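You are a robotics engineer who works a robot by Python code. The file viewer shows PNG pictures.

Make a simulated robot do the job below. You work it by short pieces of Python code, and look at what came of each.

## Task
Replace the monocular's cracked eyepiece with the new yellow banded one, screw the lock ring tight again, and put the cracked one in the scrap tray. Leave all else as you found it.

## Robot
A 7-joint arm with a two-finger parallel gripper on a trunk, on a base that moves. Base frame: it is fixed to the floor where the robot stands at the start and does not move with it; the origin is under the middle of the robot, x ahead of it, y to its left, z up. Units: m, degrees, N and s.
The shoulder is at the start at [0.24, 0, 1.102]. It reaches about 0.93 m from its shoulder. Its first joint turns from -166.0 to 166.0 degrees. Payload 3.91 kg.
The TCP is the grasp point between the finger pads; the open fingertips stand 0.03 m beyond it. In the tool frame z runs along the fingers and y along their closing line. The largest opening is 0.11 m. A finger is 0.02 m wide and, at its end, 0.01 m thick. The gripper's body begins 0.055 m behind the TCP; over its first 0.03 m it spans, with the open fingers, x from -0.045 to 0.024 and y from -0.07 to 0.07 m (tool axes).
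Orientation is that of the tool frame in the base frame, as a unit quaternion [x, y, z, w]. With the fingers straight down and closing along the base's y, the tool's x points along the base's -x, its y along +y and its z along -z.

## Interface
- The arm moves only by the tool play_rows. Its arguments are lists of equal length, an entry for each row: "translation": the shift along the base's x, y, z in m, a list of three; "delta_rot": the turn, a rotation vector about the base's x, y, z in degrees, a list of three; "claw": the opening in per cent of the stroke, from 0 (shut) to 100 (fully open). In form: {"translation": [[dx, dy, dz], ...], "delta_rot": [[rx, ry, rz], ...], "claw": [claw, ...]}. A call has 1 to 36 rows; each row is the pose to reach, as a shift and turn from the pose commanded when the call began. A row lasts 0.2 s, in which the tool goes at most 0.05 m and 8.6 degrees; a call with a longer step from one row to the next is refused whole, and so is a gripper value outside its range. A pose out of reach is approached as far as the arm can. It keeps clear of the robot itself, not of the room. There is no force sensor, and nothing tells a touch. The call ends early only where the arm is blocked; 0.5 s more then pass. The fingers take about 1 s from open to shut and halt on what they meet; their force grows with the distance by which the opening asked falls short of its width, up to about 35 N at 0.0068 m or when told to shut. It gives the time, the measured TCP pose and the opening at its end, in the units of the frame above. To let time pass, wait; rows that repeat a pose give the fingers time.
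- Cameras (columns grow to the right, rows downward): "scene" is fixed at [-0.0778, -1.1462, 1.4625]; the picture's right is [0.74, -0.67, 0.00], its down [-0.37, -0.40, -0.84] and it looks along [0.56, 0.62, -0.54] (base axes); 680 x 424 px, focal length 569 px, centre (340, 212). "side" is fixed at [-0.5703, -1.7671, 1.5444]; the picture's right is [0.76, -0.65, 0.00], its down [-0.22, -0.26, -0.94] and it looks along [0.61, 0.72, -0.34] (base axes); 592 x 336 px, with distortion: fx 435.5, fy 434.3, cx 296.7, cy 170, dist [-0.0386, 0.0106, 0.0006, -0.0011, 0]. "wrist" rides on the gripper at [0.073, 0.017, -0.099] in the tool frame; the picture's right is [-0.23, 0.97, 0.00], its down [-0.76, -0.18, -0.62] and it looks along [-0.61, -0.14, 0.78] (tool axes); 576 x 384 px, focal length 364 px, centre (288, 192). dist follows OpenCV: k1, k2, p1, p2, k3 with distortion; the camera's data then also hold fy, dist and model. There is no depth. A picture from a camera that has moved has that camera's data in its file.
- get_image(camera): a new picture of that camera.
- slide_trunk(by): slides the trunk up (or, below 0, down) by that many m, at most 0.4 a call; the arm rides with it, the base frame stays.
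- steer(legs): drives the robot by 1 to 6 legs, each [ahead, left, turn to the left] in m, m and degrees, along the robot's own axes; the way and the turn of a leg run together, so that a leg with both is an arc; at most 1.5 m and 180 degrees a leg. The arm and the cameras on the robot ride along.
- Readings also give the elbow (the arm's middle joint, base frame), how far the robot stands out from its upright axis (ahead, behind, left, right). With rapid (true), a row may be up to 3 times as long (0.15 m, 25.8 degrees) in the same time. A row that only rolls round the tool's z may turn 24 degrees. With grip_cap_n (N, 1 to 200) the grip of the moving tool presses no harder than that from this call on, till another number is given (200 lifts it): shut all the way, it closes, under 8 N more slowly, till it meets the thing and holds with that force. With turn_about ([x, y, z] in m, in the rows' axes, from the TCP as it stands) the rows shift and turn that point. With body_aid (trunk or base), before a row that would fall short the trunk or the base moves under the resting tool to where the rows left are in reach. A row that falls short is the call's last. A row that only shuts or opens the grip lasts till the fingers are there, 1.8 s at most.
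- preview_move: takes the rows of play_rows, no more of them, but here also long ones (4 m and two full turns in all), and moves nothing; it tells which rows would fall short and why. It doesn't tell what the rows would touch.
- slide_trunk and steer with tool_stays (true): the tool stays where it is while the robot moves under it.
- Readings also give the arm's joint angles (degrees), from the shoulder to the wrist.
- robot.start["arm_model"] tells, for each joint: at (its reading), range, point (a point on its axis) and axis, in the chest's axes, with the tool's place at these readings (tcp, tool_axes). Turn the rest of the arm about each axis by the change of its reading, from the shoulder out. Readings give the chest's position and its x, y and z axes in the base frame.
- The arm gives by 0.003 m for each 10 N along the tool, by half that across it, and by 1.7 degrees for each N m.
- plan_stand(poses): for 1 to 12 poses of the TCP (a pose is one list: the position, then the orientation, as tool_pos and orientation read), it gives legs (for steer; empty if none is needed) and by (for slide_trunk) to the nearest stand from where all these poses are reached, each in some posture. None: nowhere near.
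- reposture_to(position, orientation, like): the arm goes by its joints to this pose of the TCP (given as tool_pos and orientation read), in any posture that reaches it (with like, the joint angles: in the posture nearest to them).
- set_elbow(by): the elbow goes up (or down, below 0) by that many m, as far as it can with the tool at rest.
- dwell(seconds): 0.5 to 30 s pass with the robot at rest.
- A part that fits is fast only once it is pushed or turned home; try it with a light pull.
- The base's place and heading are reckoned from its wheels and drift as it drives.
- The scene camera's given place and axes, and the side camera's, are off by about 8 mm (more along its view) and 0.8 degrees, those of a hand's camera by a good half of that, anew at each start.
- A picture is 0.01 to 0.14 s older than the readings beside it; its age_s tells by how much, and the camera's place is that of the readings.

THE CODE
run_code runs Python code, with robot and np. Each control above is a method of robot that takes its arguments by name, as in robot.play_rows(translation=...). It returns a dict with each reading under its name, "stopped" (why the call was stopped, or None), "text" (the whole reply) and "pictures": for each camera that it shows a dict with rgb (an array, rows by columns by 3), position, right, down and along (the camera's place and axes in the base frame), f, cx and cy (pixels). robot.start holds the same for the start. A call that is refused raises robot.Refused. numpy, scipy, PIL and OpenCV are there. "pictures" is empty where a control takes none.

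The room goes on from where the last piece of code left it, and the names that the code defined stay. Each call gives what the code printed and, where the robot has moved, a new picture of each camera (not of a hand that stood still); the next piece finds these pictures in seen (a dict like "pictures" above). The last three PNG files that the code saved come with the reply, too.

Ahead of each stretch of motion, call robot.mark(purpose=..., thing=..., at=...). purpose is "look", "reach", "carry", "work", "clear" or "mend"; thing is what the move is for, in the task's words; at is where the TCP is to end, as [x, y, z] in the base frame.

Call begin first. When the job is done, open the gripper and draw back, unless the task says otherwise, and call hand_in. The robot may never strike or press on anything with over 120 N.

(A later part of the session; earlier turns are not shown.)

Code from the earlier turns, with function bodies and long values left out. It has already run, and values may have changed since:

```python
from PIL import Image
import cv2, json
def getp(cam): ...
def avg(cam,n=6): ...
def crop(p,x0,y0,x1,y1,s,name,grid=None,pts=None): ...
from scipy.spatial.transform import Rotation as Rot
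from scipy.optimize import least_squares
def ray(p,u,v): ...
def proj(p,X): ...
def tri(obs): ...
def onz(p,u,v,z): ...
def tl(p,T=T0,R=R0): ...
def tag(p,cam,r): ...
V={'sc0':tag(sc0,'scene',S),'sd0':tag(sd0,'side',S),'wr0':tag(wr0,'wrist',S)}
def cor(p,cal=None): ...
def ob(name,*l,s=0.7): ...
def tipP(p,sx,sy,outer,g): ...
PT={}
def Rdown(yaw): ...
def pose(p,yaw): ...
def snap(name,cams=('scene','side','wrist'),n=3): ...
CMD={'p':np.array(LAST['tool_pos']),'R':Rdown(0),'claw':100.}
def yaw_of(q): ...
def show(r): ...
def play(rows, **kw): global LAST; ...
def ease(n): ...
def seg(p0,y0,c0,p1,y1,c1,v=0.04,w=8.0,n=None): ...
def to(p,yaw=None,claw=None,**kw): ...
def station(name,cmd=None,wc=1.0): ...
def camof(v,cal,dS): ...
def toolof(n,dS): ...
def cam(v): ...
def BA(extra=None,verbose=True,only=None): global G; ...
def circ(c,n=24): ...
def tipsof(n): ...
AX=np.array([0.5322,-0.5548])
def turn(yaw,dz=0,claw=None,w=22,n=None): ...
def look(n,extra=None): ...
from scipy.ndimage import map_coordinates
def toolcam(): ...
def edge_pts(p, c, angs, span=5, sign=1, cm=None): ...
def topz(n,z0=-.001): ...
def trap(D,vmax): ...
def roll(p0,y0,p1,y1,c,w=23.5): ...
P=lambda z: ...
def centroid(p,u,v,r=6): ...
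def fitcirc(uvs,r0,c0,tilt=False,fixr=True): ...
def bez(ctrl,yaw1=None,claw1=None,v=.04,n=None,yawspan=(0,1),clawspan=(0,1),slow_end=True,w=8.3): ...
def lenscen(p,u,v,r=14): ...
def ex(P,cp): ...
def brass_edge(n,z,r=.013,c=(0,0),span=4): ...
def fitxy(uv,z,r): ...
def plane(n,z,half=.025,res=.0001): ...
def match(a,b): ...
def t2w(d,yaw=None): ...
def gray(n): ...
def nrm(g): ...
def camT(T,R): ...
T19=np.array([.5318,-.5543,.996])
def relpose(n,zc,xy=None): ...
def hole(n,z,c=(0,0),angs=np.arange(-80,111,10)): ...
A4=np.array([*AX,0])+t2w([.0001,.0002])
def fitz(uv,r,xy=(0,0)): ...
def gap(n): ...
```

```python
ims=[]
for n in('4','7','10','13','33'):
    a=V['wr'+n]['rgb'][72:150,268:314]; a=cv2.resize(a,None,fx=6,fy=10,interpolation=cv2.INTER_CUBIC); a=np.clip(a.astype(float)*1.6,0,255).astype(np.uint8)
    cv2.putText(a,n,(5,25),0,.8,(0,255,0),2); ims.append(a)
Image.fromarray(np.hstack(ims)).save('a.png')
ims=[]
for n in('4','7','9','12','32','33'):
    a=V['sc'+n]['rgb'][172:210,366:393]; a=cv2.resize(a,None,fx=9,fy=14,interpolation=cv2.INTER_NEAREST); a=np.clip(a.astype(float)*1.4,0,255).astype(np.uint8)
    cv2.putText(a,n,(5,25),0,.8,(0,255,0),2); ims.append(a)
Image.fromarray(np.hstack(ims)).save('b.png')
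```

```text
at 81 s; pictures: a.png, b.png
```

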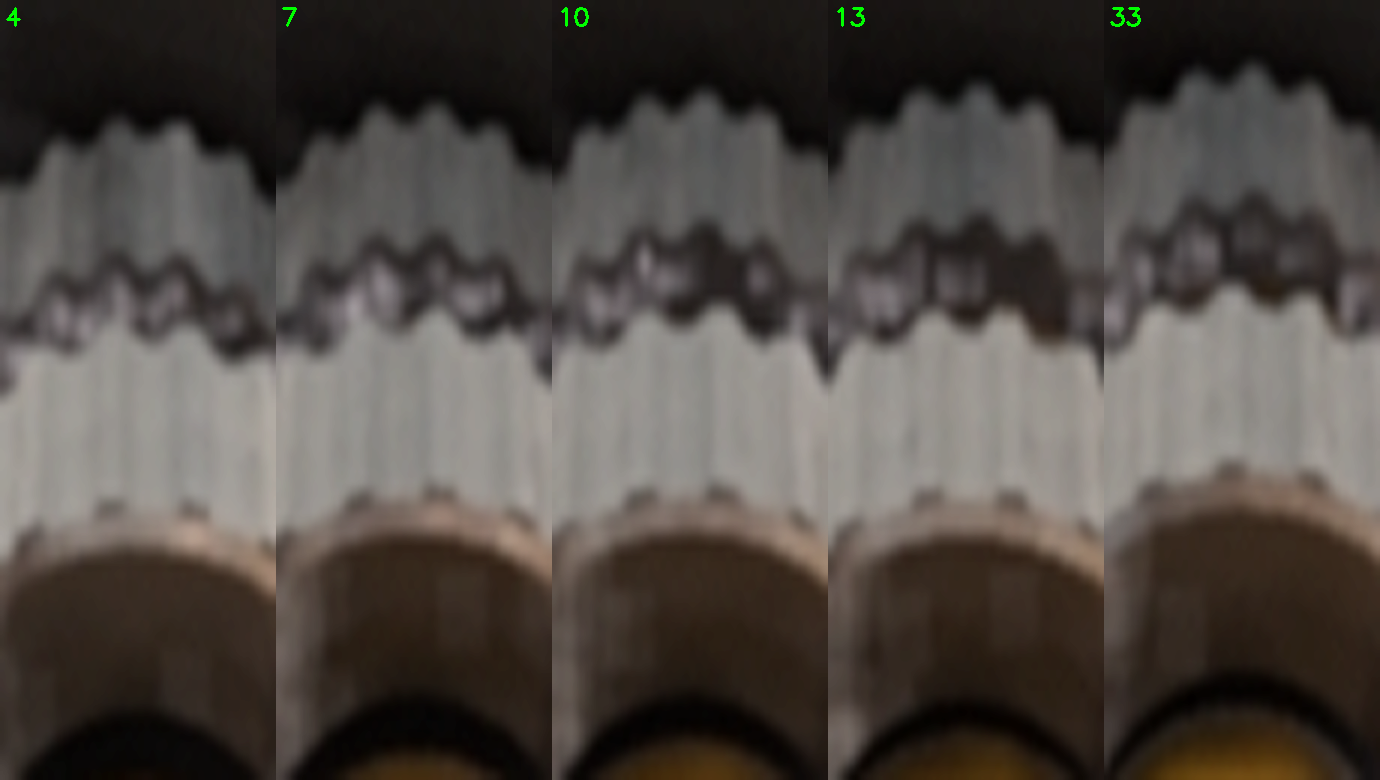

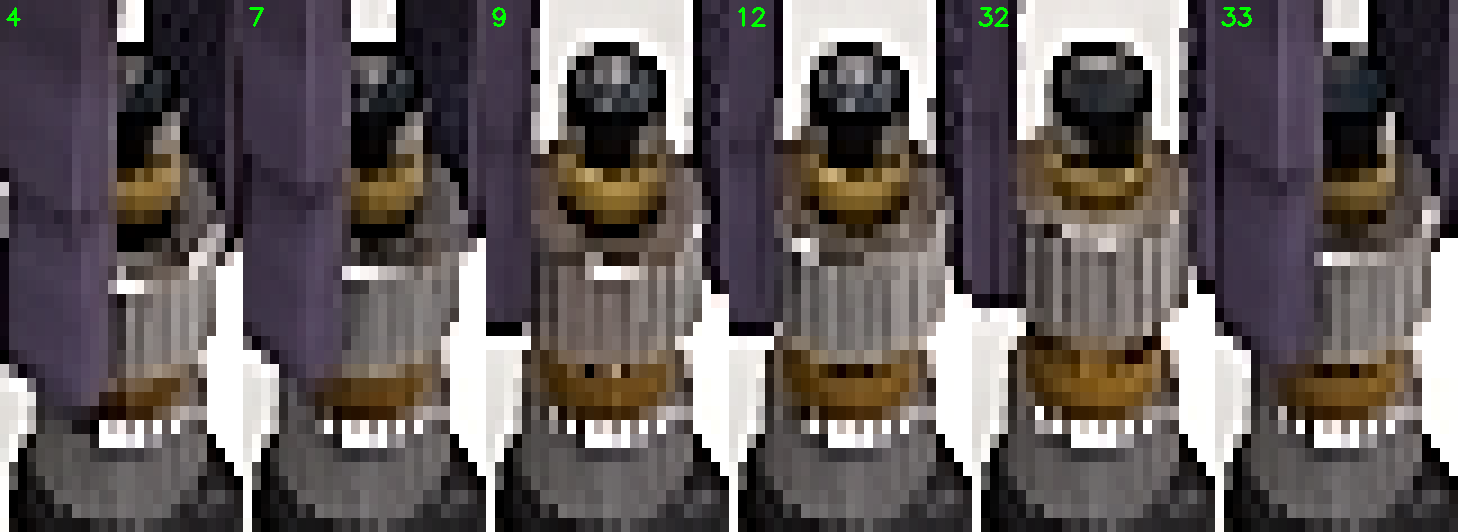

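```python
robot.mark(purpose='work',thing='lock ring',at=[*AX,.9845])
def regrip(zrel,z,y0=-86,y1=242):
    rows=[(P(zrel),y0,0),(P(zrel),y0,46)]+roll(P(zrel),y0,P(z),y1,46)+[(P(z),y1,0)]
    return play(rows)
regrip(.9885,.9863)
snap('34',('wrist','scene')); print(gap('34'))
def strip(ns,name='a.png'):
    ims=[]
    for n in ns:
        a=V['wr'+n]['rgb'][72:150,268:314]; a=cv2.resize(a,None,fx=5,fy=10,interpolation=cv2.INTER_CUBIC); a=np.clip(a.astype(float)*1.5,0,255).astype(np.uint8)
        cv2.putText(a,n,(5,25),0,.8,(0,255,0),2); ims.append(a)
    Image.fromarray(np.hstack(ims)).save(name)
strip(('6','9','12','32','34'),'b.png')
rows=roll(P(.9853),242,P(.9838),-86,0,w=23)
play(rows)
snap('35'); print(gap('35'))
strip(('4','7','10','13','33','35'))
```

```text
t 85.7 pos [0.5319, -0.5535, 0.9854] cmd [ 0.5322 -0.5548  0.9863] yaw -118.0 cmdyaw 242.0 tilt [ 0.18 -0.29] w 0.0345 q [-12.5, 112.0, 89.6, 116.1, 69.8, 81.0, -164.1] chest [0.1407, -0.2354, 1.1009] stopped None
top z -1.44 y -0.16 | ring z 19.23 y 0.12 | stick-out 20.67
t 89.3 pos [0.5323, -0.5547, 0.986] cmd [ 0.5322 -0.5548  0.9838] yaw -86.3 cmdyaw -86.0 tilt [ 0.01 -0.16] w 0.0344 q [-10.5, 93.9, 78.5, 116.1, 81.2, 98.7, 159.7] chest [0.1409, -0.2349, 1.1012] stopped None
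top z -1.89 y -0.38 | ring z 20.26 y 0.26 | stick-out 22.14
at 89 s; pictures: scene, wrist, side, b.png, a.png
```

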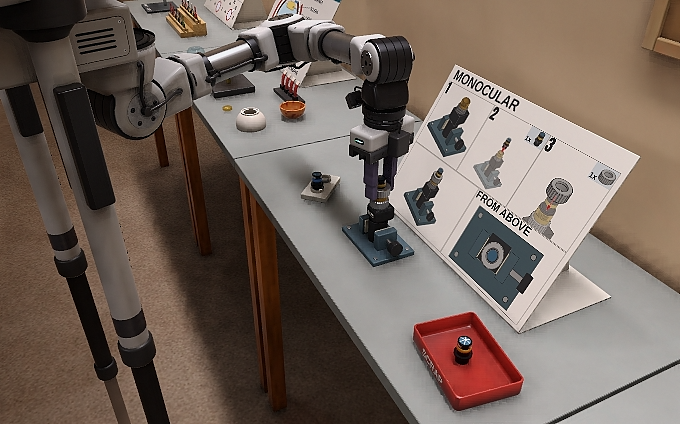

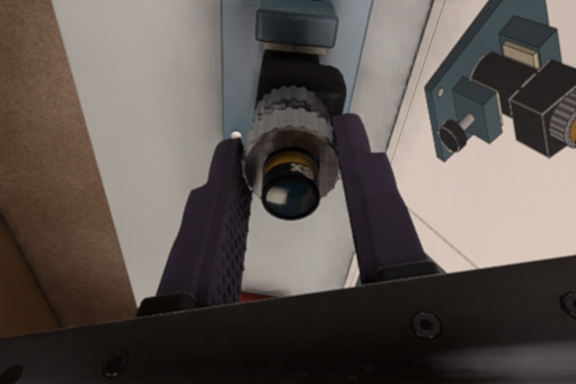

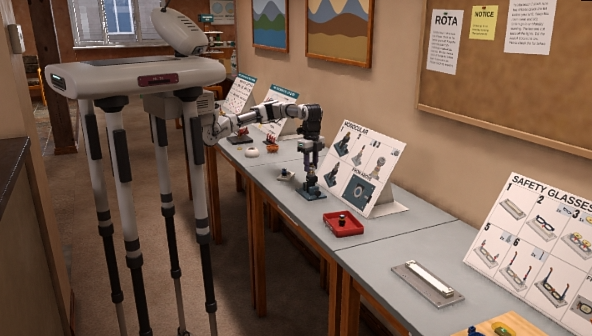

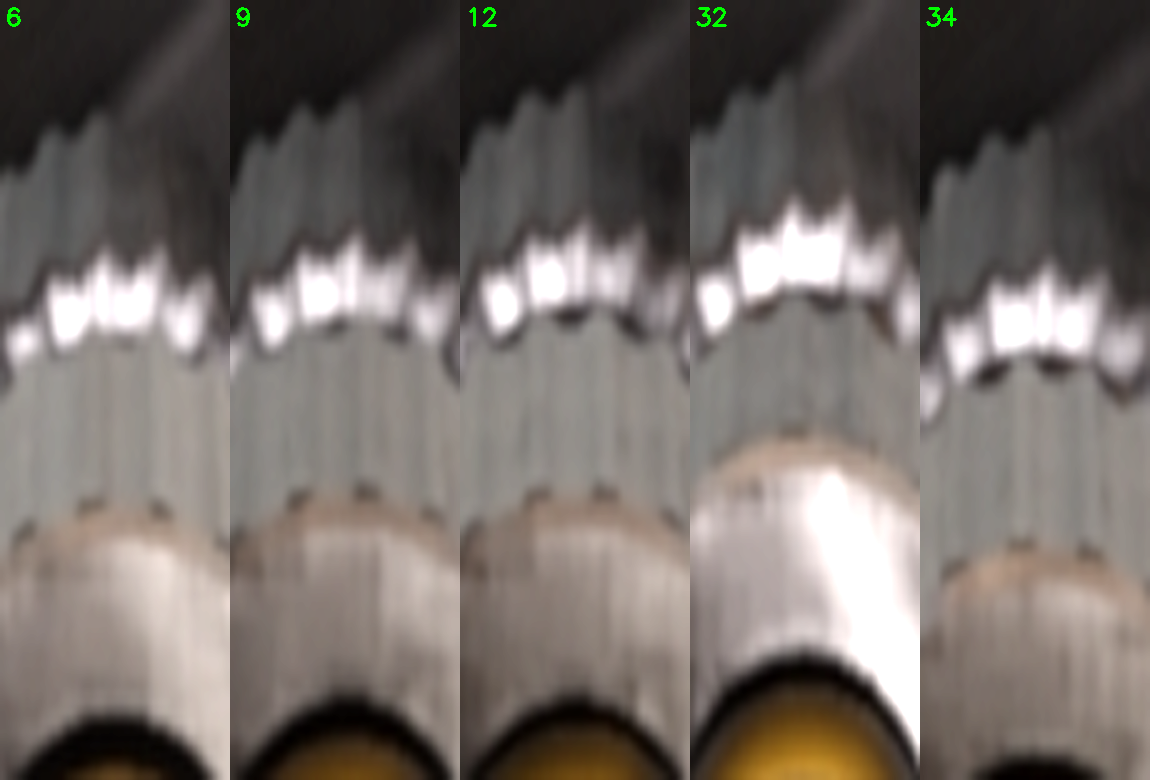

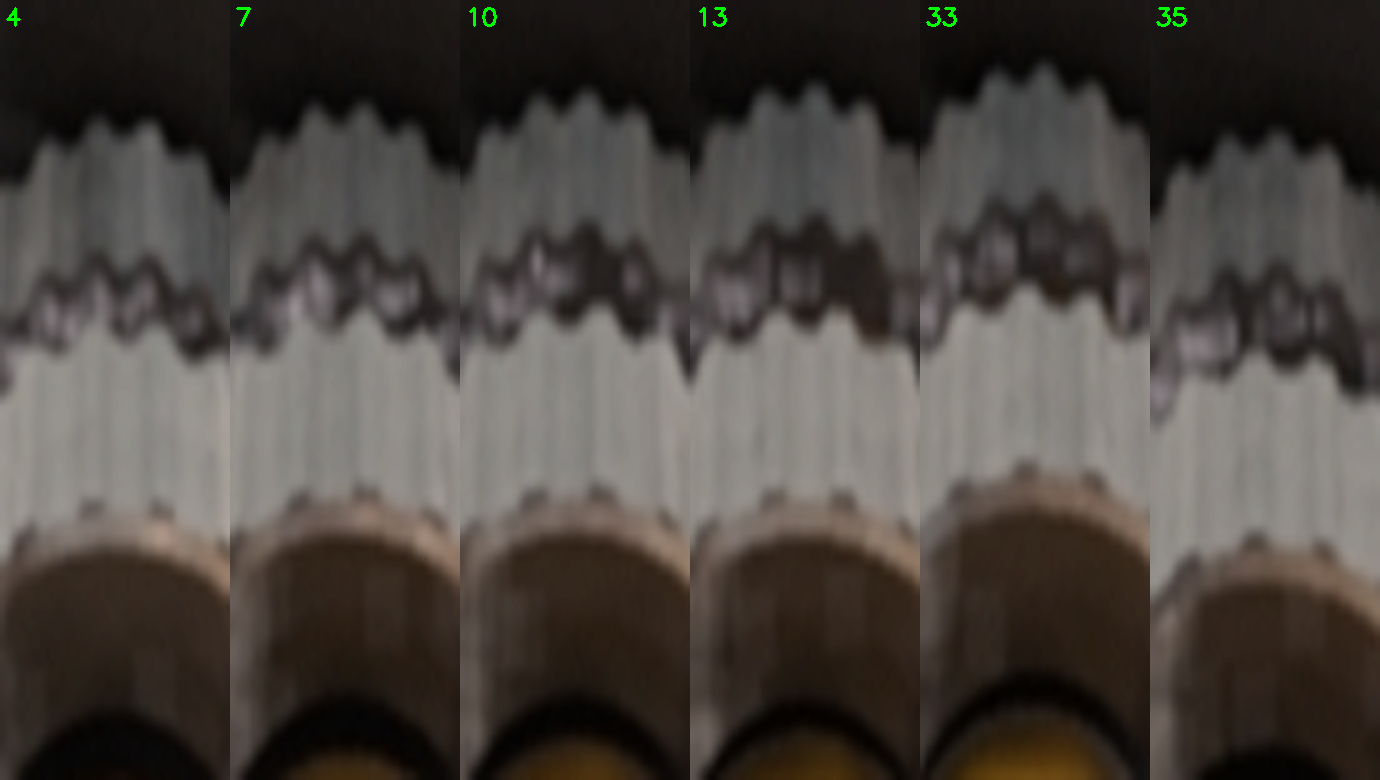

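```python
def gap(n):
    z=.002
    for it in range(2):
        e=edge_pts(V['wr'+n],np.array([0,0,z,.0096]),np.arange(130,251,8),9 if it==0 else 4); a=fitz(e,.0097); z=a[0]/1000
    zh=z+.0165
    for it in range(2):
        b=fitz(edge_pts(V['wr'+n],np.array([0,0,zh,.0101]),np.arange(-30,61,8),5),.0101); zh=b[0]/1000
    return 'top z %.2f y %.2f | ring z %.2f y %.2f | stick-out %.2f'%(*a,*b,b[0]-a[0])
for n in('4','7','10','13','33','35','6','9','12','34'): print(n,gap(n))
crop(V['wr35'],190,60,400,250,5,'a.png',10)
ims=[]
for n in('4','7','33','35','9','12','34'):
    a=V['sc'+n]['rgb'][172:210,366:393]; a=cv2.resize(a,None,fx=8,fy=14,interpolation=cv2.INTER_NEAREST); a=np.clip(a.astype(float)*1.4,0,255).astype(np.uint8)
    cv2.putText(a,n,(5,25),0,.8,(0,255,0),2); ims.append(a)
Image.fromarray(np.hstack(ims)).save('b.png')
```

```text
4 top z -1.74 y -0.20 | ring z 16.26 y -0.15 | stick-out 18.01
7 top z 0.45 y -0.11 | ring z 17.19 y 0.03 | stick-out 16.74
10 top z 1.07 y -0.27 | ring z 17.35 y -0.14 | stick-out 16.28
13 top z 1.46 y -0.26 | ring z 16.97 y -0.15 | stick-out 15.51
33 top z 3.34 y -0.55 | ring z 18.91 y -0.14 | stick-out 15.57
35 top z -1.89 y -0.38 | ring z 13.90 y 0.05 | stick-out 15.79
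6 top z -0.84 y -0.17 | ring z 16.07 y -0.16 | stick-out 16.91
9 top z 1.33 y -0.05 | ring z 17.03 y 0.01 | stick-out 15.69
12 top z 2.00 y -0.09 | ring z 17.09 y -0.10 | stick-out 15.09
34 top z -1.44 y -0.15 | ring z 13.33 y 0.02 | stick-out 14.77
at 89 s; pictures: a.png, b.png
```

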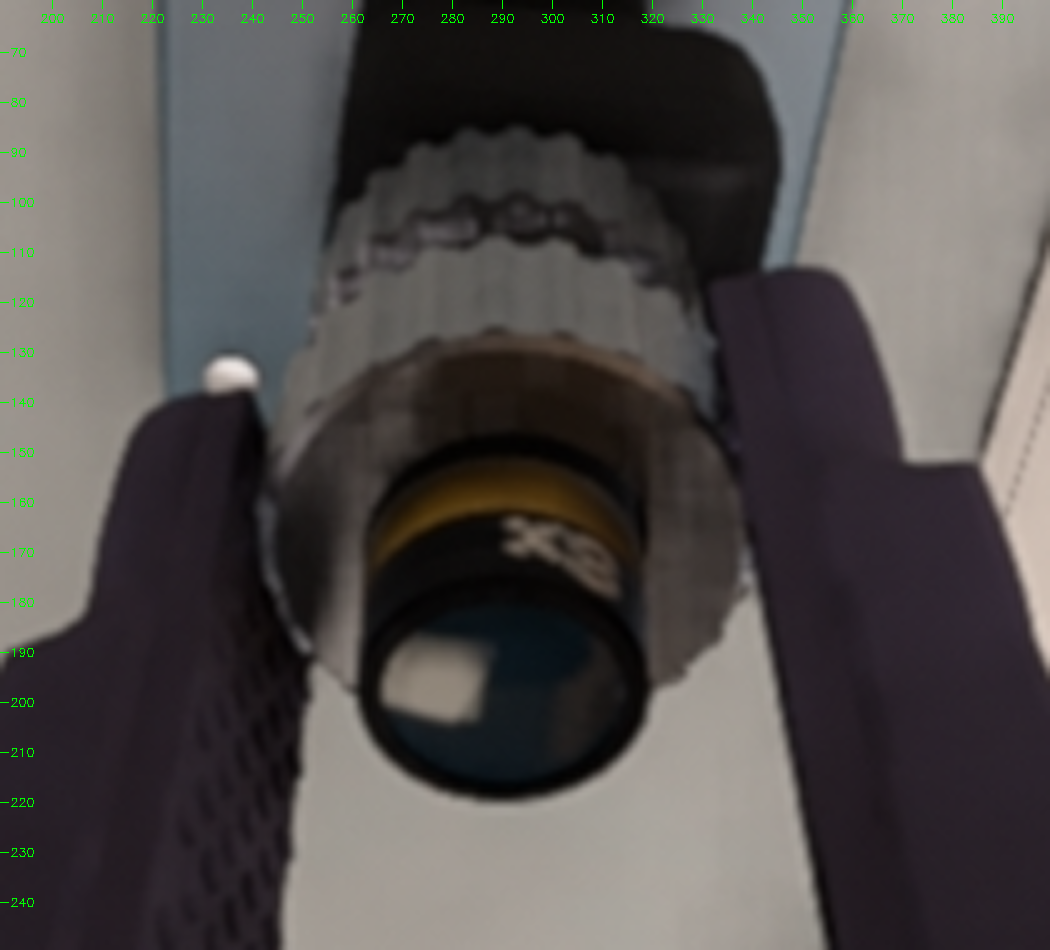

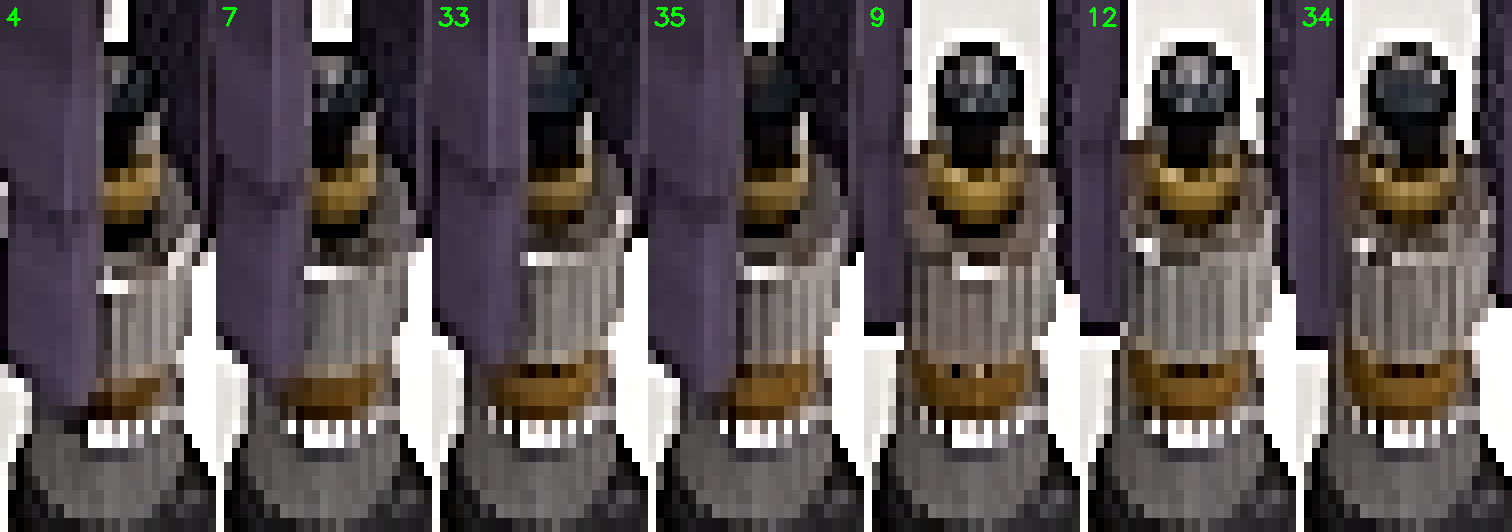

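```python
robot.mark(purpose='work',thing='lock ring',at=[*AX,.984])
regrip(.9840,.9862)
snap('36',('wrist','scene')); print(gap('36'))
play(roll(P(.9852),242,P(.9835),-86,0,w=23))
snap('37'); print(gap('37'))
strip(('4','7','10','35','37'))
ims=[]
for n in('4','7','35','37','6','9','36'):
    a=V['sc'+n]['rgb'][172:210,366:393]; a=cv2.resize(a,None,fx=8,fy=14,interpolation=cv2.INTER_NEAREST); a=np.clip(a.astype(float)*1.4,0,255).astype(np.uint8)
    cv2.putText(a,n,(5,25),0,.8,(0,255,0),2); ims.append(a)
Image.fromarray(np.hstack(ims)).save('b.png')
```

```text
t 94.4 pos [0.5317, -0.5527, 0.9882] cmd [ 0.5322 -0.5548  0.9862] yaw -117.9 cmdyaw 242.0 tilt [ 0.16 -0.04] w 0.0344 q [-12.5, 110.2, 88.7, 116.3, 71.1, 82.3, -164.9] chest [0.1404, -0.2359, 1.1039] stopped None
top z -0.33 y -0.23 | ring z 15.57 y 0.01 | stick-out 15.91
t 98.0 pos [0.531, -0.5537, 0.9859] cmd [ 0.5322 -0.5548  0.9835] yaw -86.3 cmdyaw -86.0 tilt [ 0. -0.] w 0.0344 q [-10.5, 93.4, 78.2, 116.2, 81.6, 99.0, 159.6] chest [0.1407, -0.2345, 1.1013] stopped None
top z -0.98 y -0.44 | ring z 15.92 y 0.02 | stick-out 16.90
at 98 s; pictures: scene, wrist, side, a.png, b.png
```

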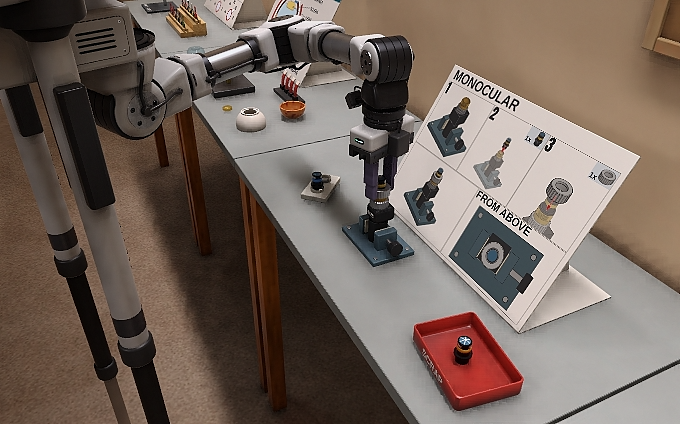

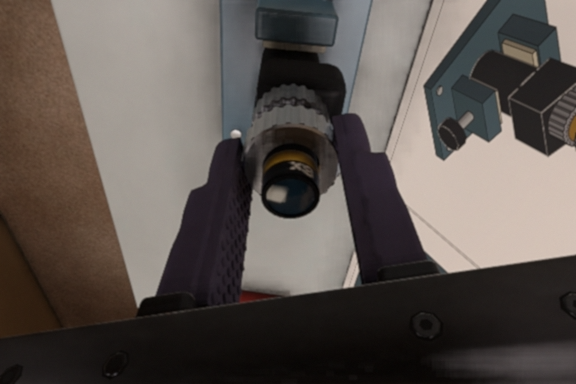

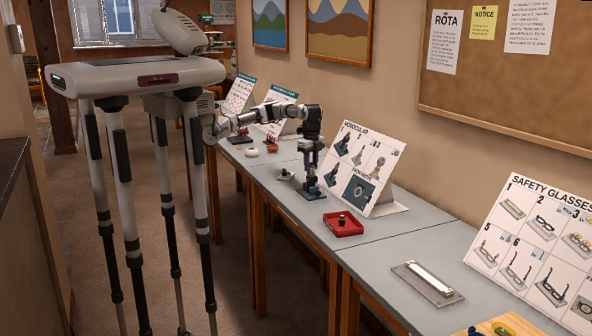

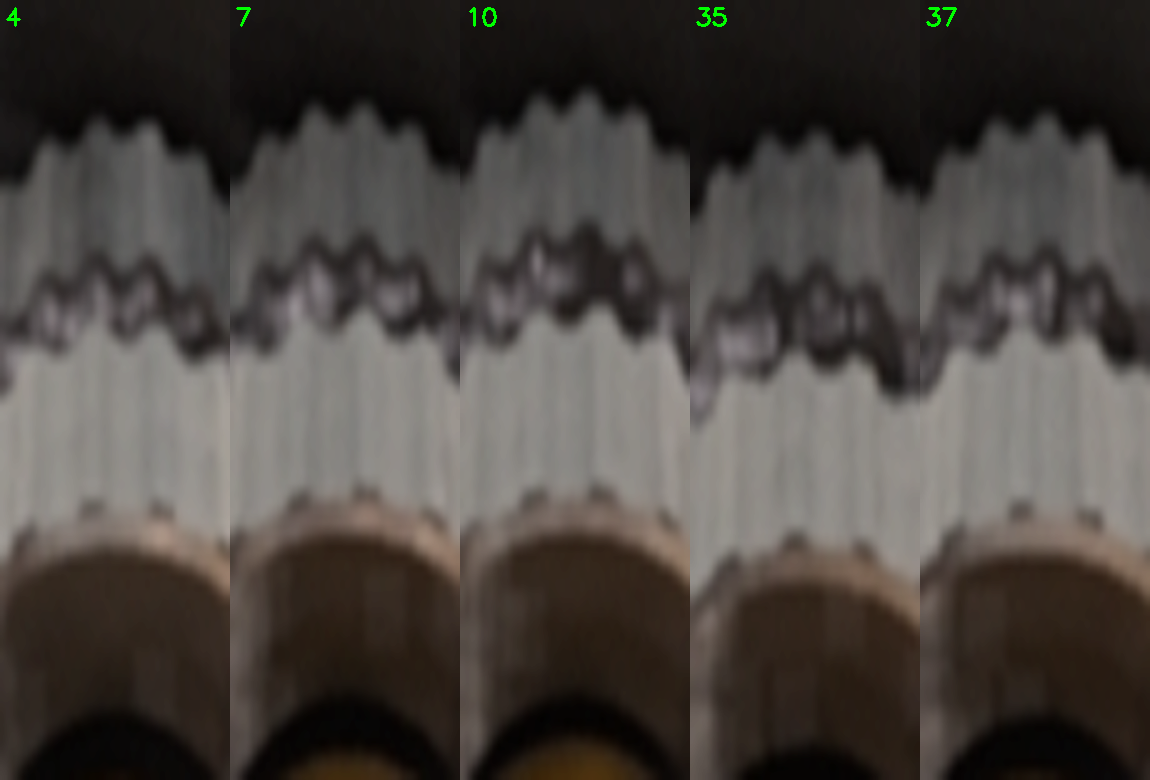

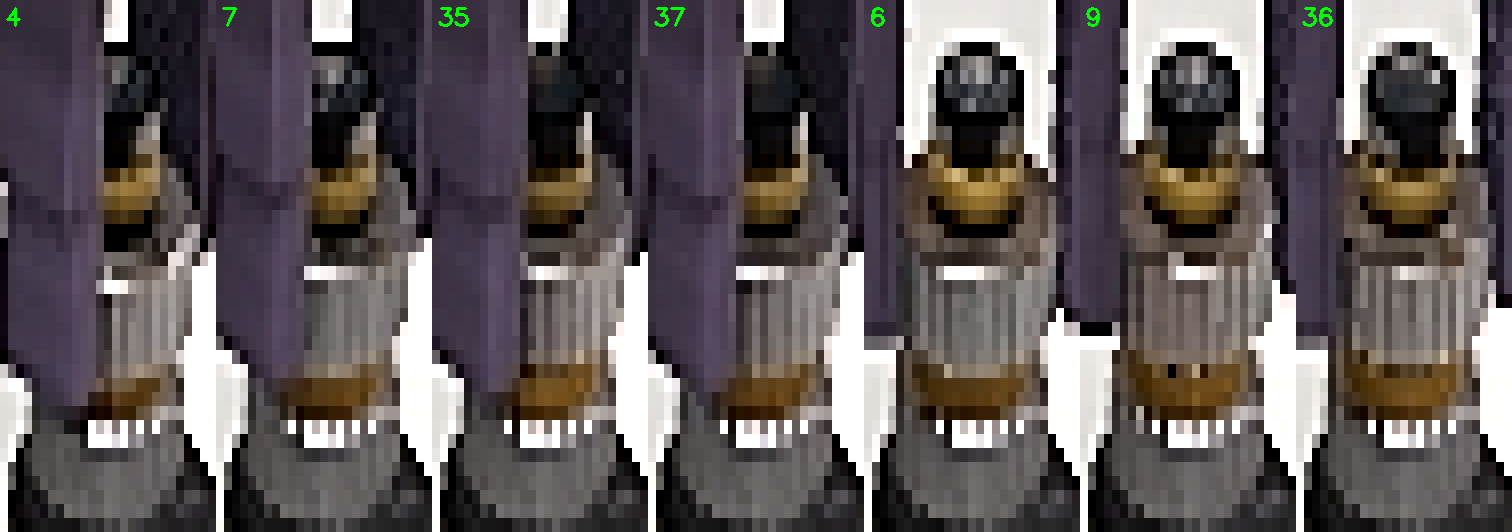

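```python
robot.mark(purpose='work',thing='lock ring',at=[*AX,.9835])
regrip(.9845,.9852,y1=246)
snap('38',('wrist','scene')); print(gap('38'))
play(roll(P(.9848),246,P(.9836),-40,0,w=23))
snap('39'); print(gap('39'))
strip(('4','37','38','39'))
```

```text
t 103.2 pos [0.5318, -0.5532, 0.9838] cmd [ 0.5322 -0.5548  0.9852] yaw -114.0 cmdyaw 246.0 tilt [0.13 0.22] w 0.0343 q [-12.8, 113.5, 90.5, 116.4, 68.8, 79.2, -167.5] chest [0.1409, -0.2346, 1.1015] stopped None
top z -21.61 y 0.87 | ring z 19.73 y 2.15 | stick-out 41.34
t 106.4 pos [0.5309, -0.5537, 0.9843] cmd [ 0.5322 -0.5548  0.9836] yaw -40.2 cmdyaw -40.0 tilt [-0.15 -0.07] w 0.0343 q [-10.7, 93.8, 78.8, 116.5, 81.6, 98.4, 113.5] chest [0.1411, -0.2367, 1.1025] stopped None
top z -21.73 y 0.94 | ring z 16.06 y -1.12 | stick-out 37.80
at 106 s; pictures: scene, wrist, side, a.png
```

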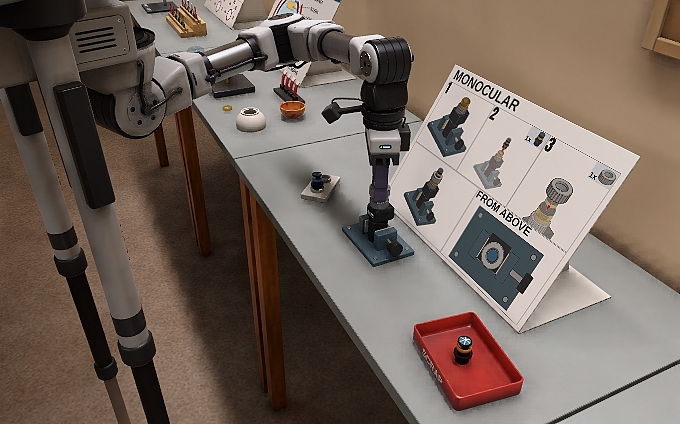

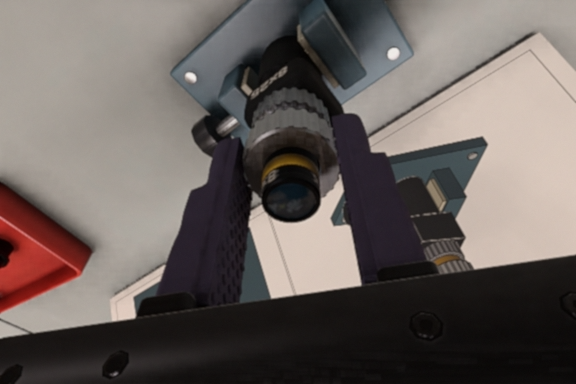

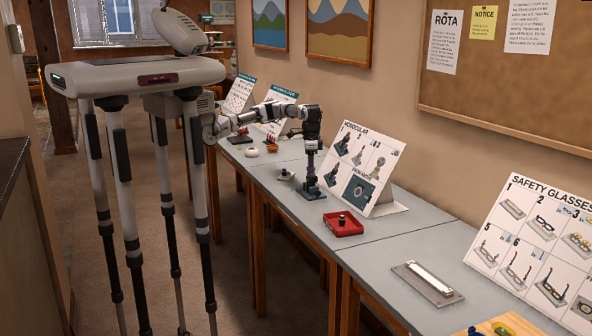

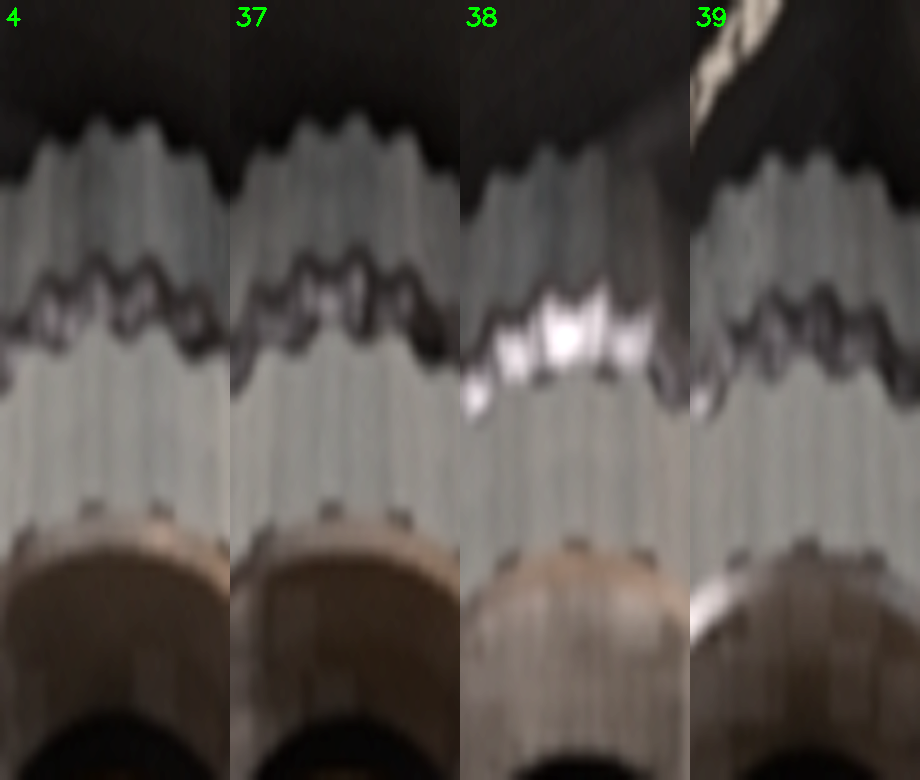

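```python
def gap(n,z=-.003):
    for it in range(2):
        e=edge_pts(V['wr'+n],np.array([0,0,z,.0096]),np.arange(130,251,8),6 if it==0 else 4); a=fitz(e,.0097); z=a[0]/1000
    zh=z+.0172
    for it in range(2):
        b=fitz(edge_pts(V['wr'+n],np.array([0,0,zh,.0101]),np.arange(-30,61,8),4),.0101); zh=b[0]/1000
    return a[0],b[0],b[0]-a[0]
def knurl(n,zr):
    # phase (deg of ring angle) of the 24 ribs at the ring's lower edge, in the tool frame
    an=np.arange(-32,58,.5); g=V['wr'+n]['rgb'].astype(float).mean(2); out=0
    for dz in(.004,.006,.008,.010):
        uv=proj(toolcam(),np.stack([.018*np.cos(np.radians(an)),.018*np.sin(np.radians(an)),an*0+zr+dz],1))
        v=map_coordinates(g,[uv[:,1],uv[:,0]],order=1); v=v-np.polyval(np.polyfit(an,v,3),an)
        out+=np.sum(v*np.hanning(len(an))*np.exp(1j*np.radians(an)*24))
    return np.degrees(np.angle(out))/24
def trueyaw(n,yaw,z):
    c=camT(np.array([*T19[:2],z]),Rdown(yaw).as_matrix()); X=[];U=[]
    for k in('scrNR','scrFR','scrFL','scrNL'):
        u,v=proj(c,PT[k])[0]
        if 10<u<560 and 9<v<128 and not 240<u<345 : X.append(PT[k]);U.append(centroid(V['wr'+n],u,v,8))
    X=np.array(X);U=np.array(U)
    s=least_squares(lambda x:np.r_[(proj(camT(np.array([*T19[:2],z]),(Rot.from_rotvec([x[1],x[2],0])*Rdown(yaw+x[0])).as_matrix()),X)-U).ravel()/.2,x[1:]/.003],[0,0,0]); return round(s.x[0],2),len(X)
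def rep(n):
    g=gap(n); print(n,'top %.2f ring %.2f stick %.2f'%g,'knurl %.2f'%knurl(n,g[1]/1000),'yaw lag',trueyaw(n,CMD['yaw'],.9861+g[0]/1000))
g=gap('38'); print('38',g,knurl('38',g[1]/1000)); print('4',gap('4'))
rep('39')
play([(P(.9835),y,0) for y in(-48,-57,-64)])
snap('40',('wrist','scene')); rep('40')
```

```text
38 (np.float64(-22.176935976303994), np.float64(18.784769058526635), np.float64(40.96170503483063)) -2.854916510252187
4 (np.float64(-1.7411934747831725), np.float64(16.263095746834214), np.float64(18.004289221617388))
39 top -22.19 ring 19.77 stick 41.96 knurl -3.11 yaw lag (np.float64(-0.99), 2)
t 107.3 pos [0.5312, -0.5534, 0.9842] cmd [ 0.5322 -0.5548  0.9835] yaw -64.3 cmdyaw -64.0 tilt [-0.06 -0.1 ] w 0.0343 q [-11.0, 95.5, 79.6, 116.5, 80.5, 96.8, 137.8] chest [0.1412, -0.2365, 1.0996] stopped None
40 top -22.37 ring 19.60 stick 41.97 knurl -3.00 yaw lag (np.float64(-3.56), 2)
at 107 s; pictures: scene, wrist, side
```

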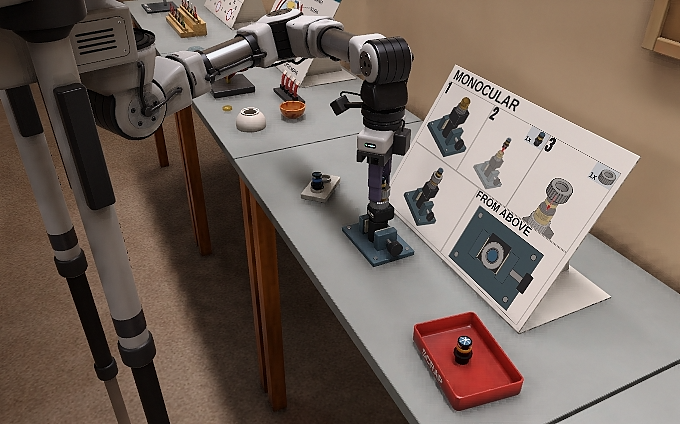

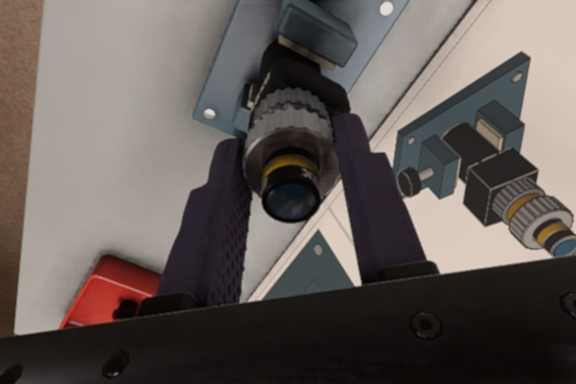

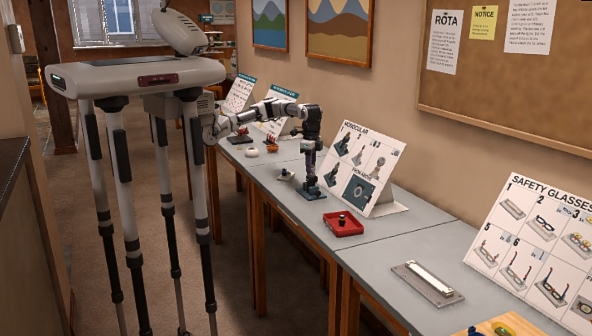

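```python
def fitz(uv,r,z0):
    tc=toolcam(); uv=np.asarray(uv,float); d=tc['along']+np.outer((uv[:,0]-288)/364,tc['right'])+np.outer((uv[:,1]-192)/364,tc['down'])
    def f(x):
        t=(x[0]-tc['position'][2])/d[:,2]; X=tc['position']+d*t[:,None]; return np.linalg.norm(X[:,:2]-[0,x[1]],axis=1)-r
    s=least_squares(f,[z0,0],x_scale=.001,loss='soft_l1',f_scale=.0001); return s.x*1000
def gap(n,z=-.003):
    for it in range(2):
        e=edge_pts(V['wr'+n],np.array([0,0,z,.0096]),np.arange(130,251,8),6 if it==0 else 4); a=fitz(e,.0097,z); z=a[0]/1000
    zh=z+.0172
    for it in range(2):
        b=fitz(edge_pts(V['wr'+n],np.array([0,0,zh,.0101]),np.arange(-30,61,8),4),.0101,zh); zh=b[0]/1000
    return a[0],b[0],b[0]-a[0]
def rep(n,yaw=None):
    g=gap(n); print(n,'top %.2f ring %.2f stick %.2f'%g,'knurl %.2f'%knurl(n,g[1]/1000),'yaw lag',trueyaw(n,CMD['yaw'] if yaw is None else yaw,.9861+g[0]/1000))
rep('4',-80);rep('5',60);rep('37',-86);rep('38',246);rep('39',-40);rep('40',-64)
strip(('4','38','39','40'))
```

```text
Traceback (most recent call last):
  File "code56", line 15, in rep
    g=gap(n); print(n,'top %.2f ring %.2f stick %.2f'%g,'knurl %.2f'%knurl(n,g[1]/1000),'yaw lag',trueyaw(n,CMD['yaw'] if yaw is None else yaw,.9861+g[0]/1000))
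                                                                                                  ~~~~~~~^^^^^^^^^^^^^^^^^^^^^^^^^^^^^^^^^^^^^^^^^^^^^^^^^^^^^^
  File "code55", line 23, in trueyaw
    s=least_squares(lambda x:np.r_[(proj(camT(np.array([*T19[:2],z]),(Rot.from_rotvec([x[1],x[2],0])*Rdown(yaw+x[0])).as_matrix()),X)-U).ravel()/.2,x[1:]/.003],[0,0,0]); return round(s.x[0],2),len(X)
  File "code55", line 23, in <lambda>
    s=least_squares(lambda x:np.r_[(proj(camT(np.array([*T19[:2],z]),(Rot.from_rotvec([x[1],x[2],0])*Rdown(yaw+x[0])).as_matrix()),X)-U).ravel()/.2,x[1:]/.003],[0,0,0]); return round(s.x[0],2),len(X)
                                    ~~~~^^^^^^^^^^^^^^^^^^^^^^^^^^^^^^^^^^^^^^^^^^^^^^^^^^^^^^^^^^^^^^^^^^^^^^^^^^^^^^^^^^^^^^^^^^^^^
  File "code3", line 13, in proj
    X=np.atleast_2d(X)-p['position']
      ~~~~~~~~~~~~~~~~^~~~~~~~~~~~~~
ValueError: operands could not be broadcast together with shapes (1,0) (3,)
at 107 s; pictures: none, as the robot has not moved
```

```python
def trueyaw(n,yaw,z):
    c=camT(np.array([*T19[:2],z]),Rdown(yaw).as_matrix()); X=[];U=[]
    for k in('scrNR','scrFR','scrFL','scrNL'):
        u,v=proj(c,PT[k])[0]
        if 10<u<560 and 9<v<131 and not 240<u<345 : X.append(PT[k]);U.append(centroid(V['wr'+n],u,v,8))
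    if not X: return None
    X=np.array(X);U=np.array(U)
    s=least_squares(lambda x:np.r_[(proj(camT(np.array([*T19[:2],z]),(Rot.from_rotvec([x[1],x[2],0])*Rdown(yaw+x[0])).as_matrix()),X)-U).ravel()/.2,x[1:]/.003],[0,0,0]); return round(float(s.x[0]),2),len(X)
rep('4',-80);rep('5',60);rep('37',-86);rep('38',246);rep('39',-40);rep('40',-64)
strip(('4','38','39','40'))
```

```text
4 top -1.74 ring 16.26 stick 18.00 knurl -0.20 yaw lag (-0.09, 1)
5 top -1.31 ring 16.03 stick 17.33 knurl -2.47 yaw lag (0.15, 1)
37 top -0.98 ring 15.92 stick 16.91 knurl -5.23 yaw lag None
38 top -2.94 ring 13.44 stick 16.39 knurl 4.76 yaw lag (-0.02, 1)
39 top -3.07 ring 13.72 stick 16.79 knurl 7.28 yaw lag (0.13, 2)
40 top -3.41 ring 13.70 stick 17.10 knurl -3.19 yaw lag (-0.75, 1)
at 107 s; pictures: a.png
```

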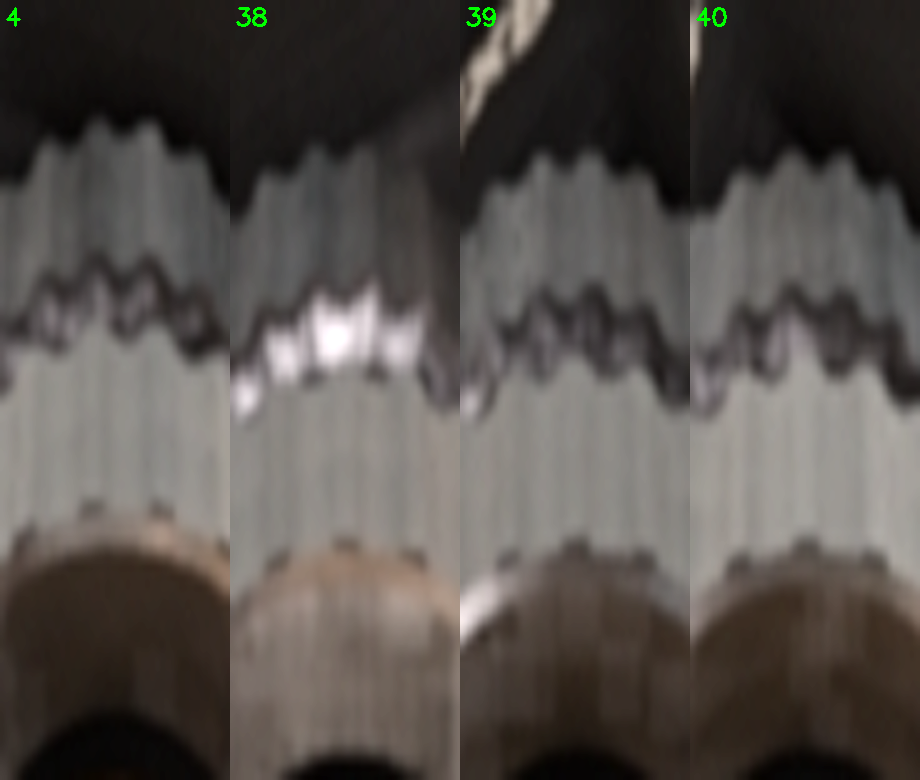

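```python
play([(P(.9833),y,0) for y in(-70,-76,-80)])
snap('41',('wrist','scene')); rep('41')
strip(('4','39','40','41'))
```

```text
t 108.2 pos [0.5314, -0.552, 0.9837] cmd [ 0.5322 -0.5548  0.9833] yaw -80.2 cmdyaw -80.0 tilt [-0.15 -0.18] w 0.0343 q [-10.9, 94.7, 79.1, 116.5, 81.0, 97.7, 153.6] chest [0.1412, -0.2363, 1.0997] stopped None
41 top -3.49 ring 13.74 stick 17.22 knurl -1.36 yaw lag (-0.51, 1)
at 108 s; pictures: scene, wrist, side, a.png
```

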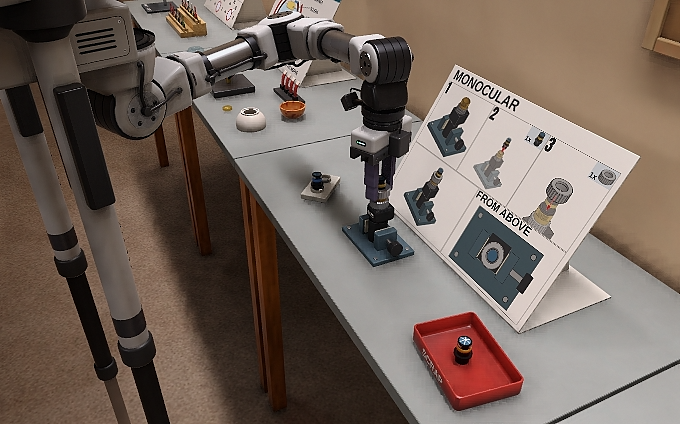

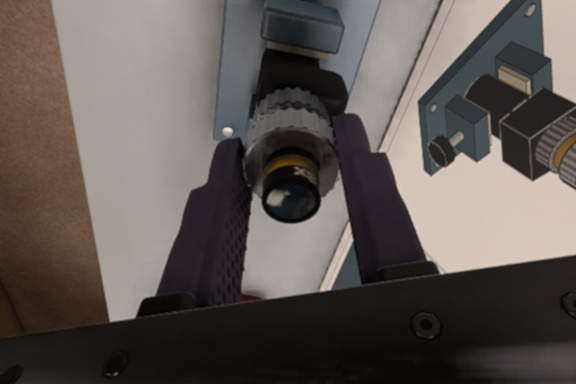

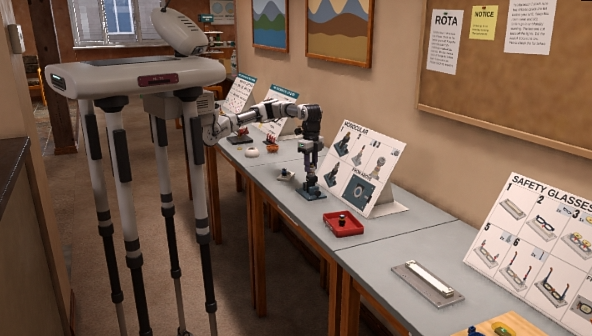

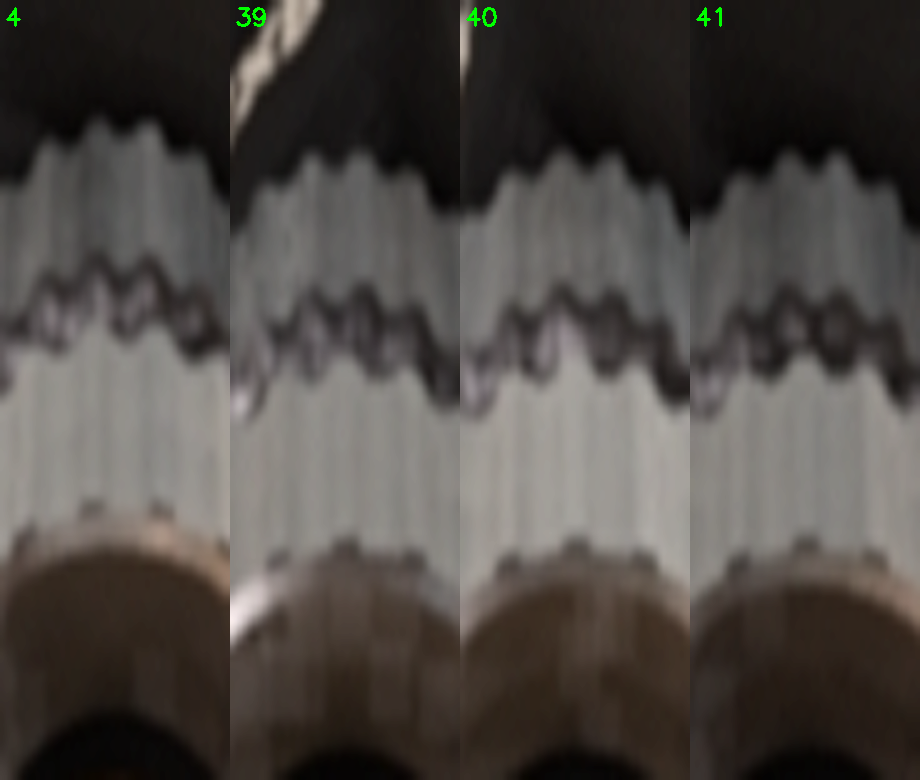

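```python
play([(P(.9832),y,0) for y in(-85,-90,-93)])
snap('42',('wrist','scene')); rep('42')
strip(('4','39','40','41','42'))
```

```text
t 109.0 pos [0.5316, -0.552, 0.9836] cmd [ 0.5322 -0.5548  0.9832] yaw -92.9 cmdyaw -93.0 tilt [-0.24  0.09] w 0.0343 q [-10.8, 94.0, 78.8, 116.5, 81.4, 98.3, 166.2] chest [0.1412, -0.2363, 1.0996] stopped None
42 top -3.64 ring 13.79 stick 17.42 knurl -6.53 yaw lag None
at 109 s; pictures: scene, wrist, side, a.png
```

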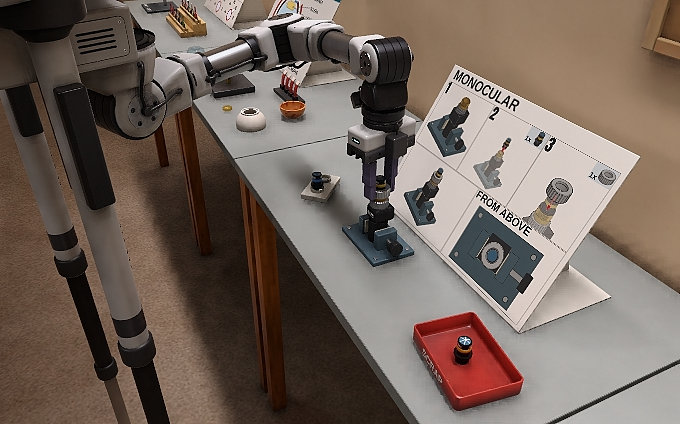

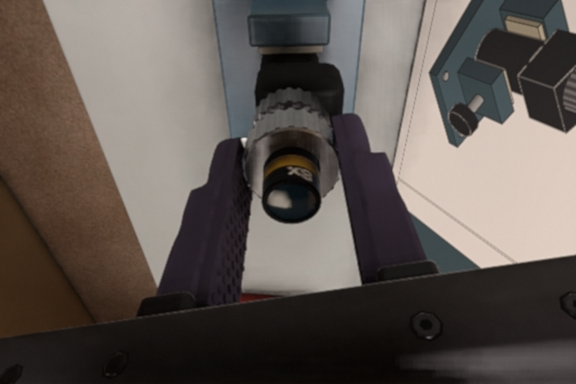

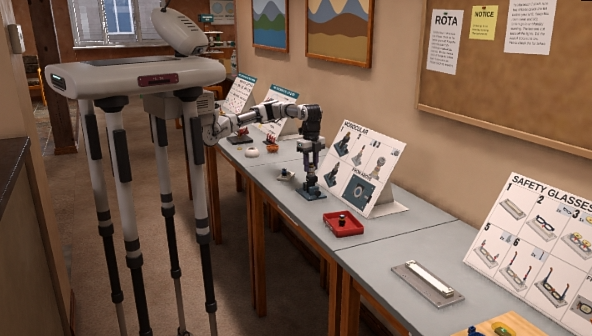

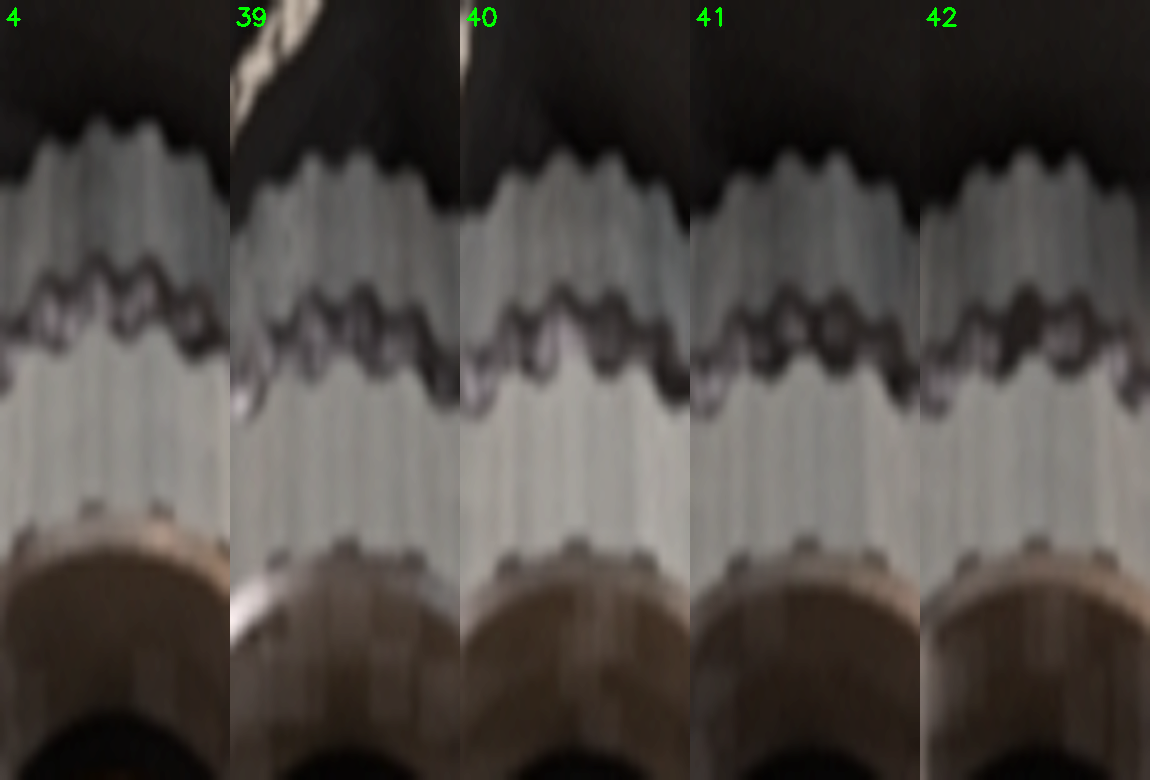

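```python
robot.mark(purpose='work',thing='lock ring',at=[*AX,.9835])
rows=[(CMD['p'],-93,46)]+roll(CMD['p'],-93,P(.9848),70,46)+[(P(.9848),70,0)]
play(rows)
snap('43',('wrist','scene')); rep('43')
play([(P(.9845),y,0) for y in(63,54,48)])
snap('44',('wrist','scene')); rep('44')
strip(('5','43','44'))
```

```text
t 112.5 pos [0.5324, -0.5547, 0.9852] cmd [ 0.5322 -0.5548  0.9848] yaw 70.0 cmdyaw 70.0 tilt [ 0.04 -0.25] w 0.0354 q [-12.2, 107.1, 86.6, 116.1, 73.0, 85.7, 6.1] chest [0.1413, -0.2363, 1.0996] stopped None
43 top -1.05 ring 16.36 stick 17.42 knurl -1.31 yaw lag (-2.23, 1)
t 113.5 pos [0.5315, -0.5533, 0.9862] cmd [ 0.5322 -0.5548  0.9845] yaw 48.8 cmdyaw 48.0 tilt [-0.01 -0.26] w 0.0351 q [-12.2, 105.0, 85.3, 116.1, 74.3, 87.8, 27.2] chest [0.1413, -0.2364, 1.0996] stopped None
44 top -0.02 ring 17.85 stick 17.87 knurl -5.38 yaw lag (0.59, 2)
at 114 s; pictures: scene, wrist, side, a.png
```

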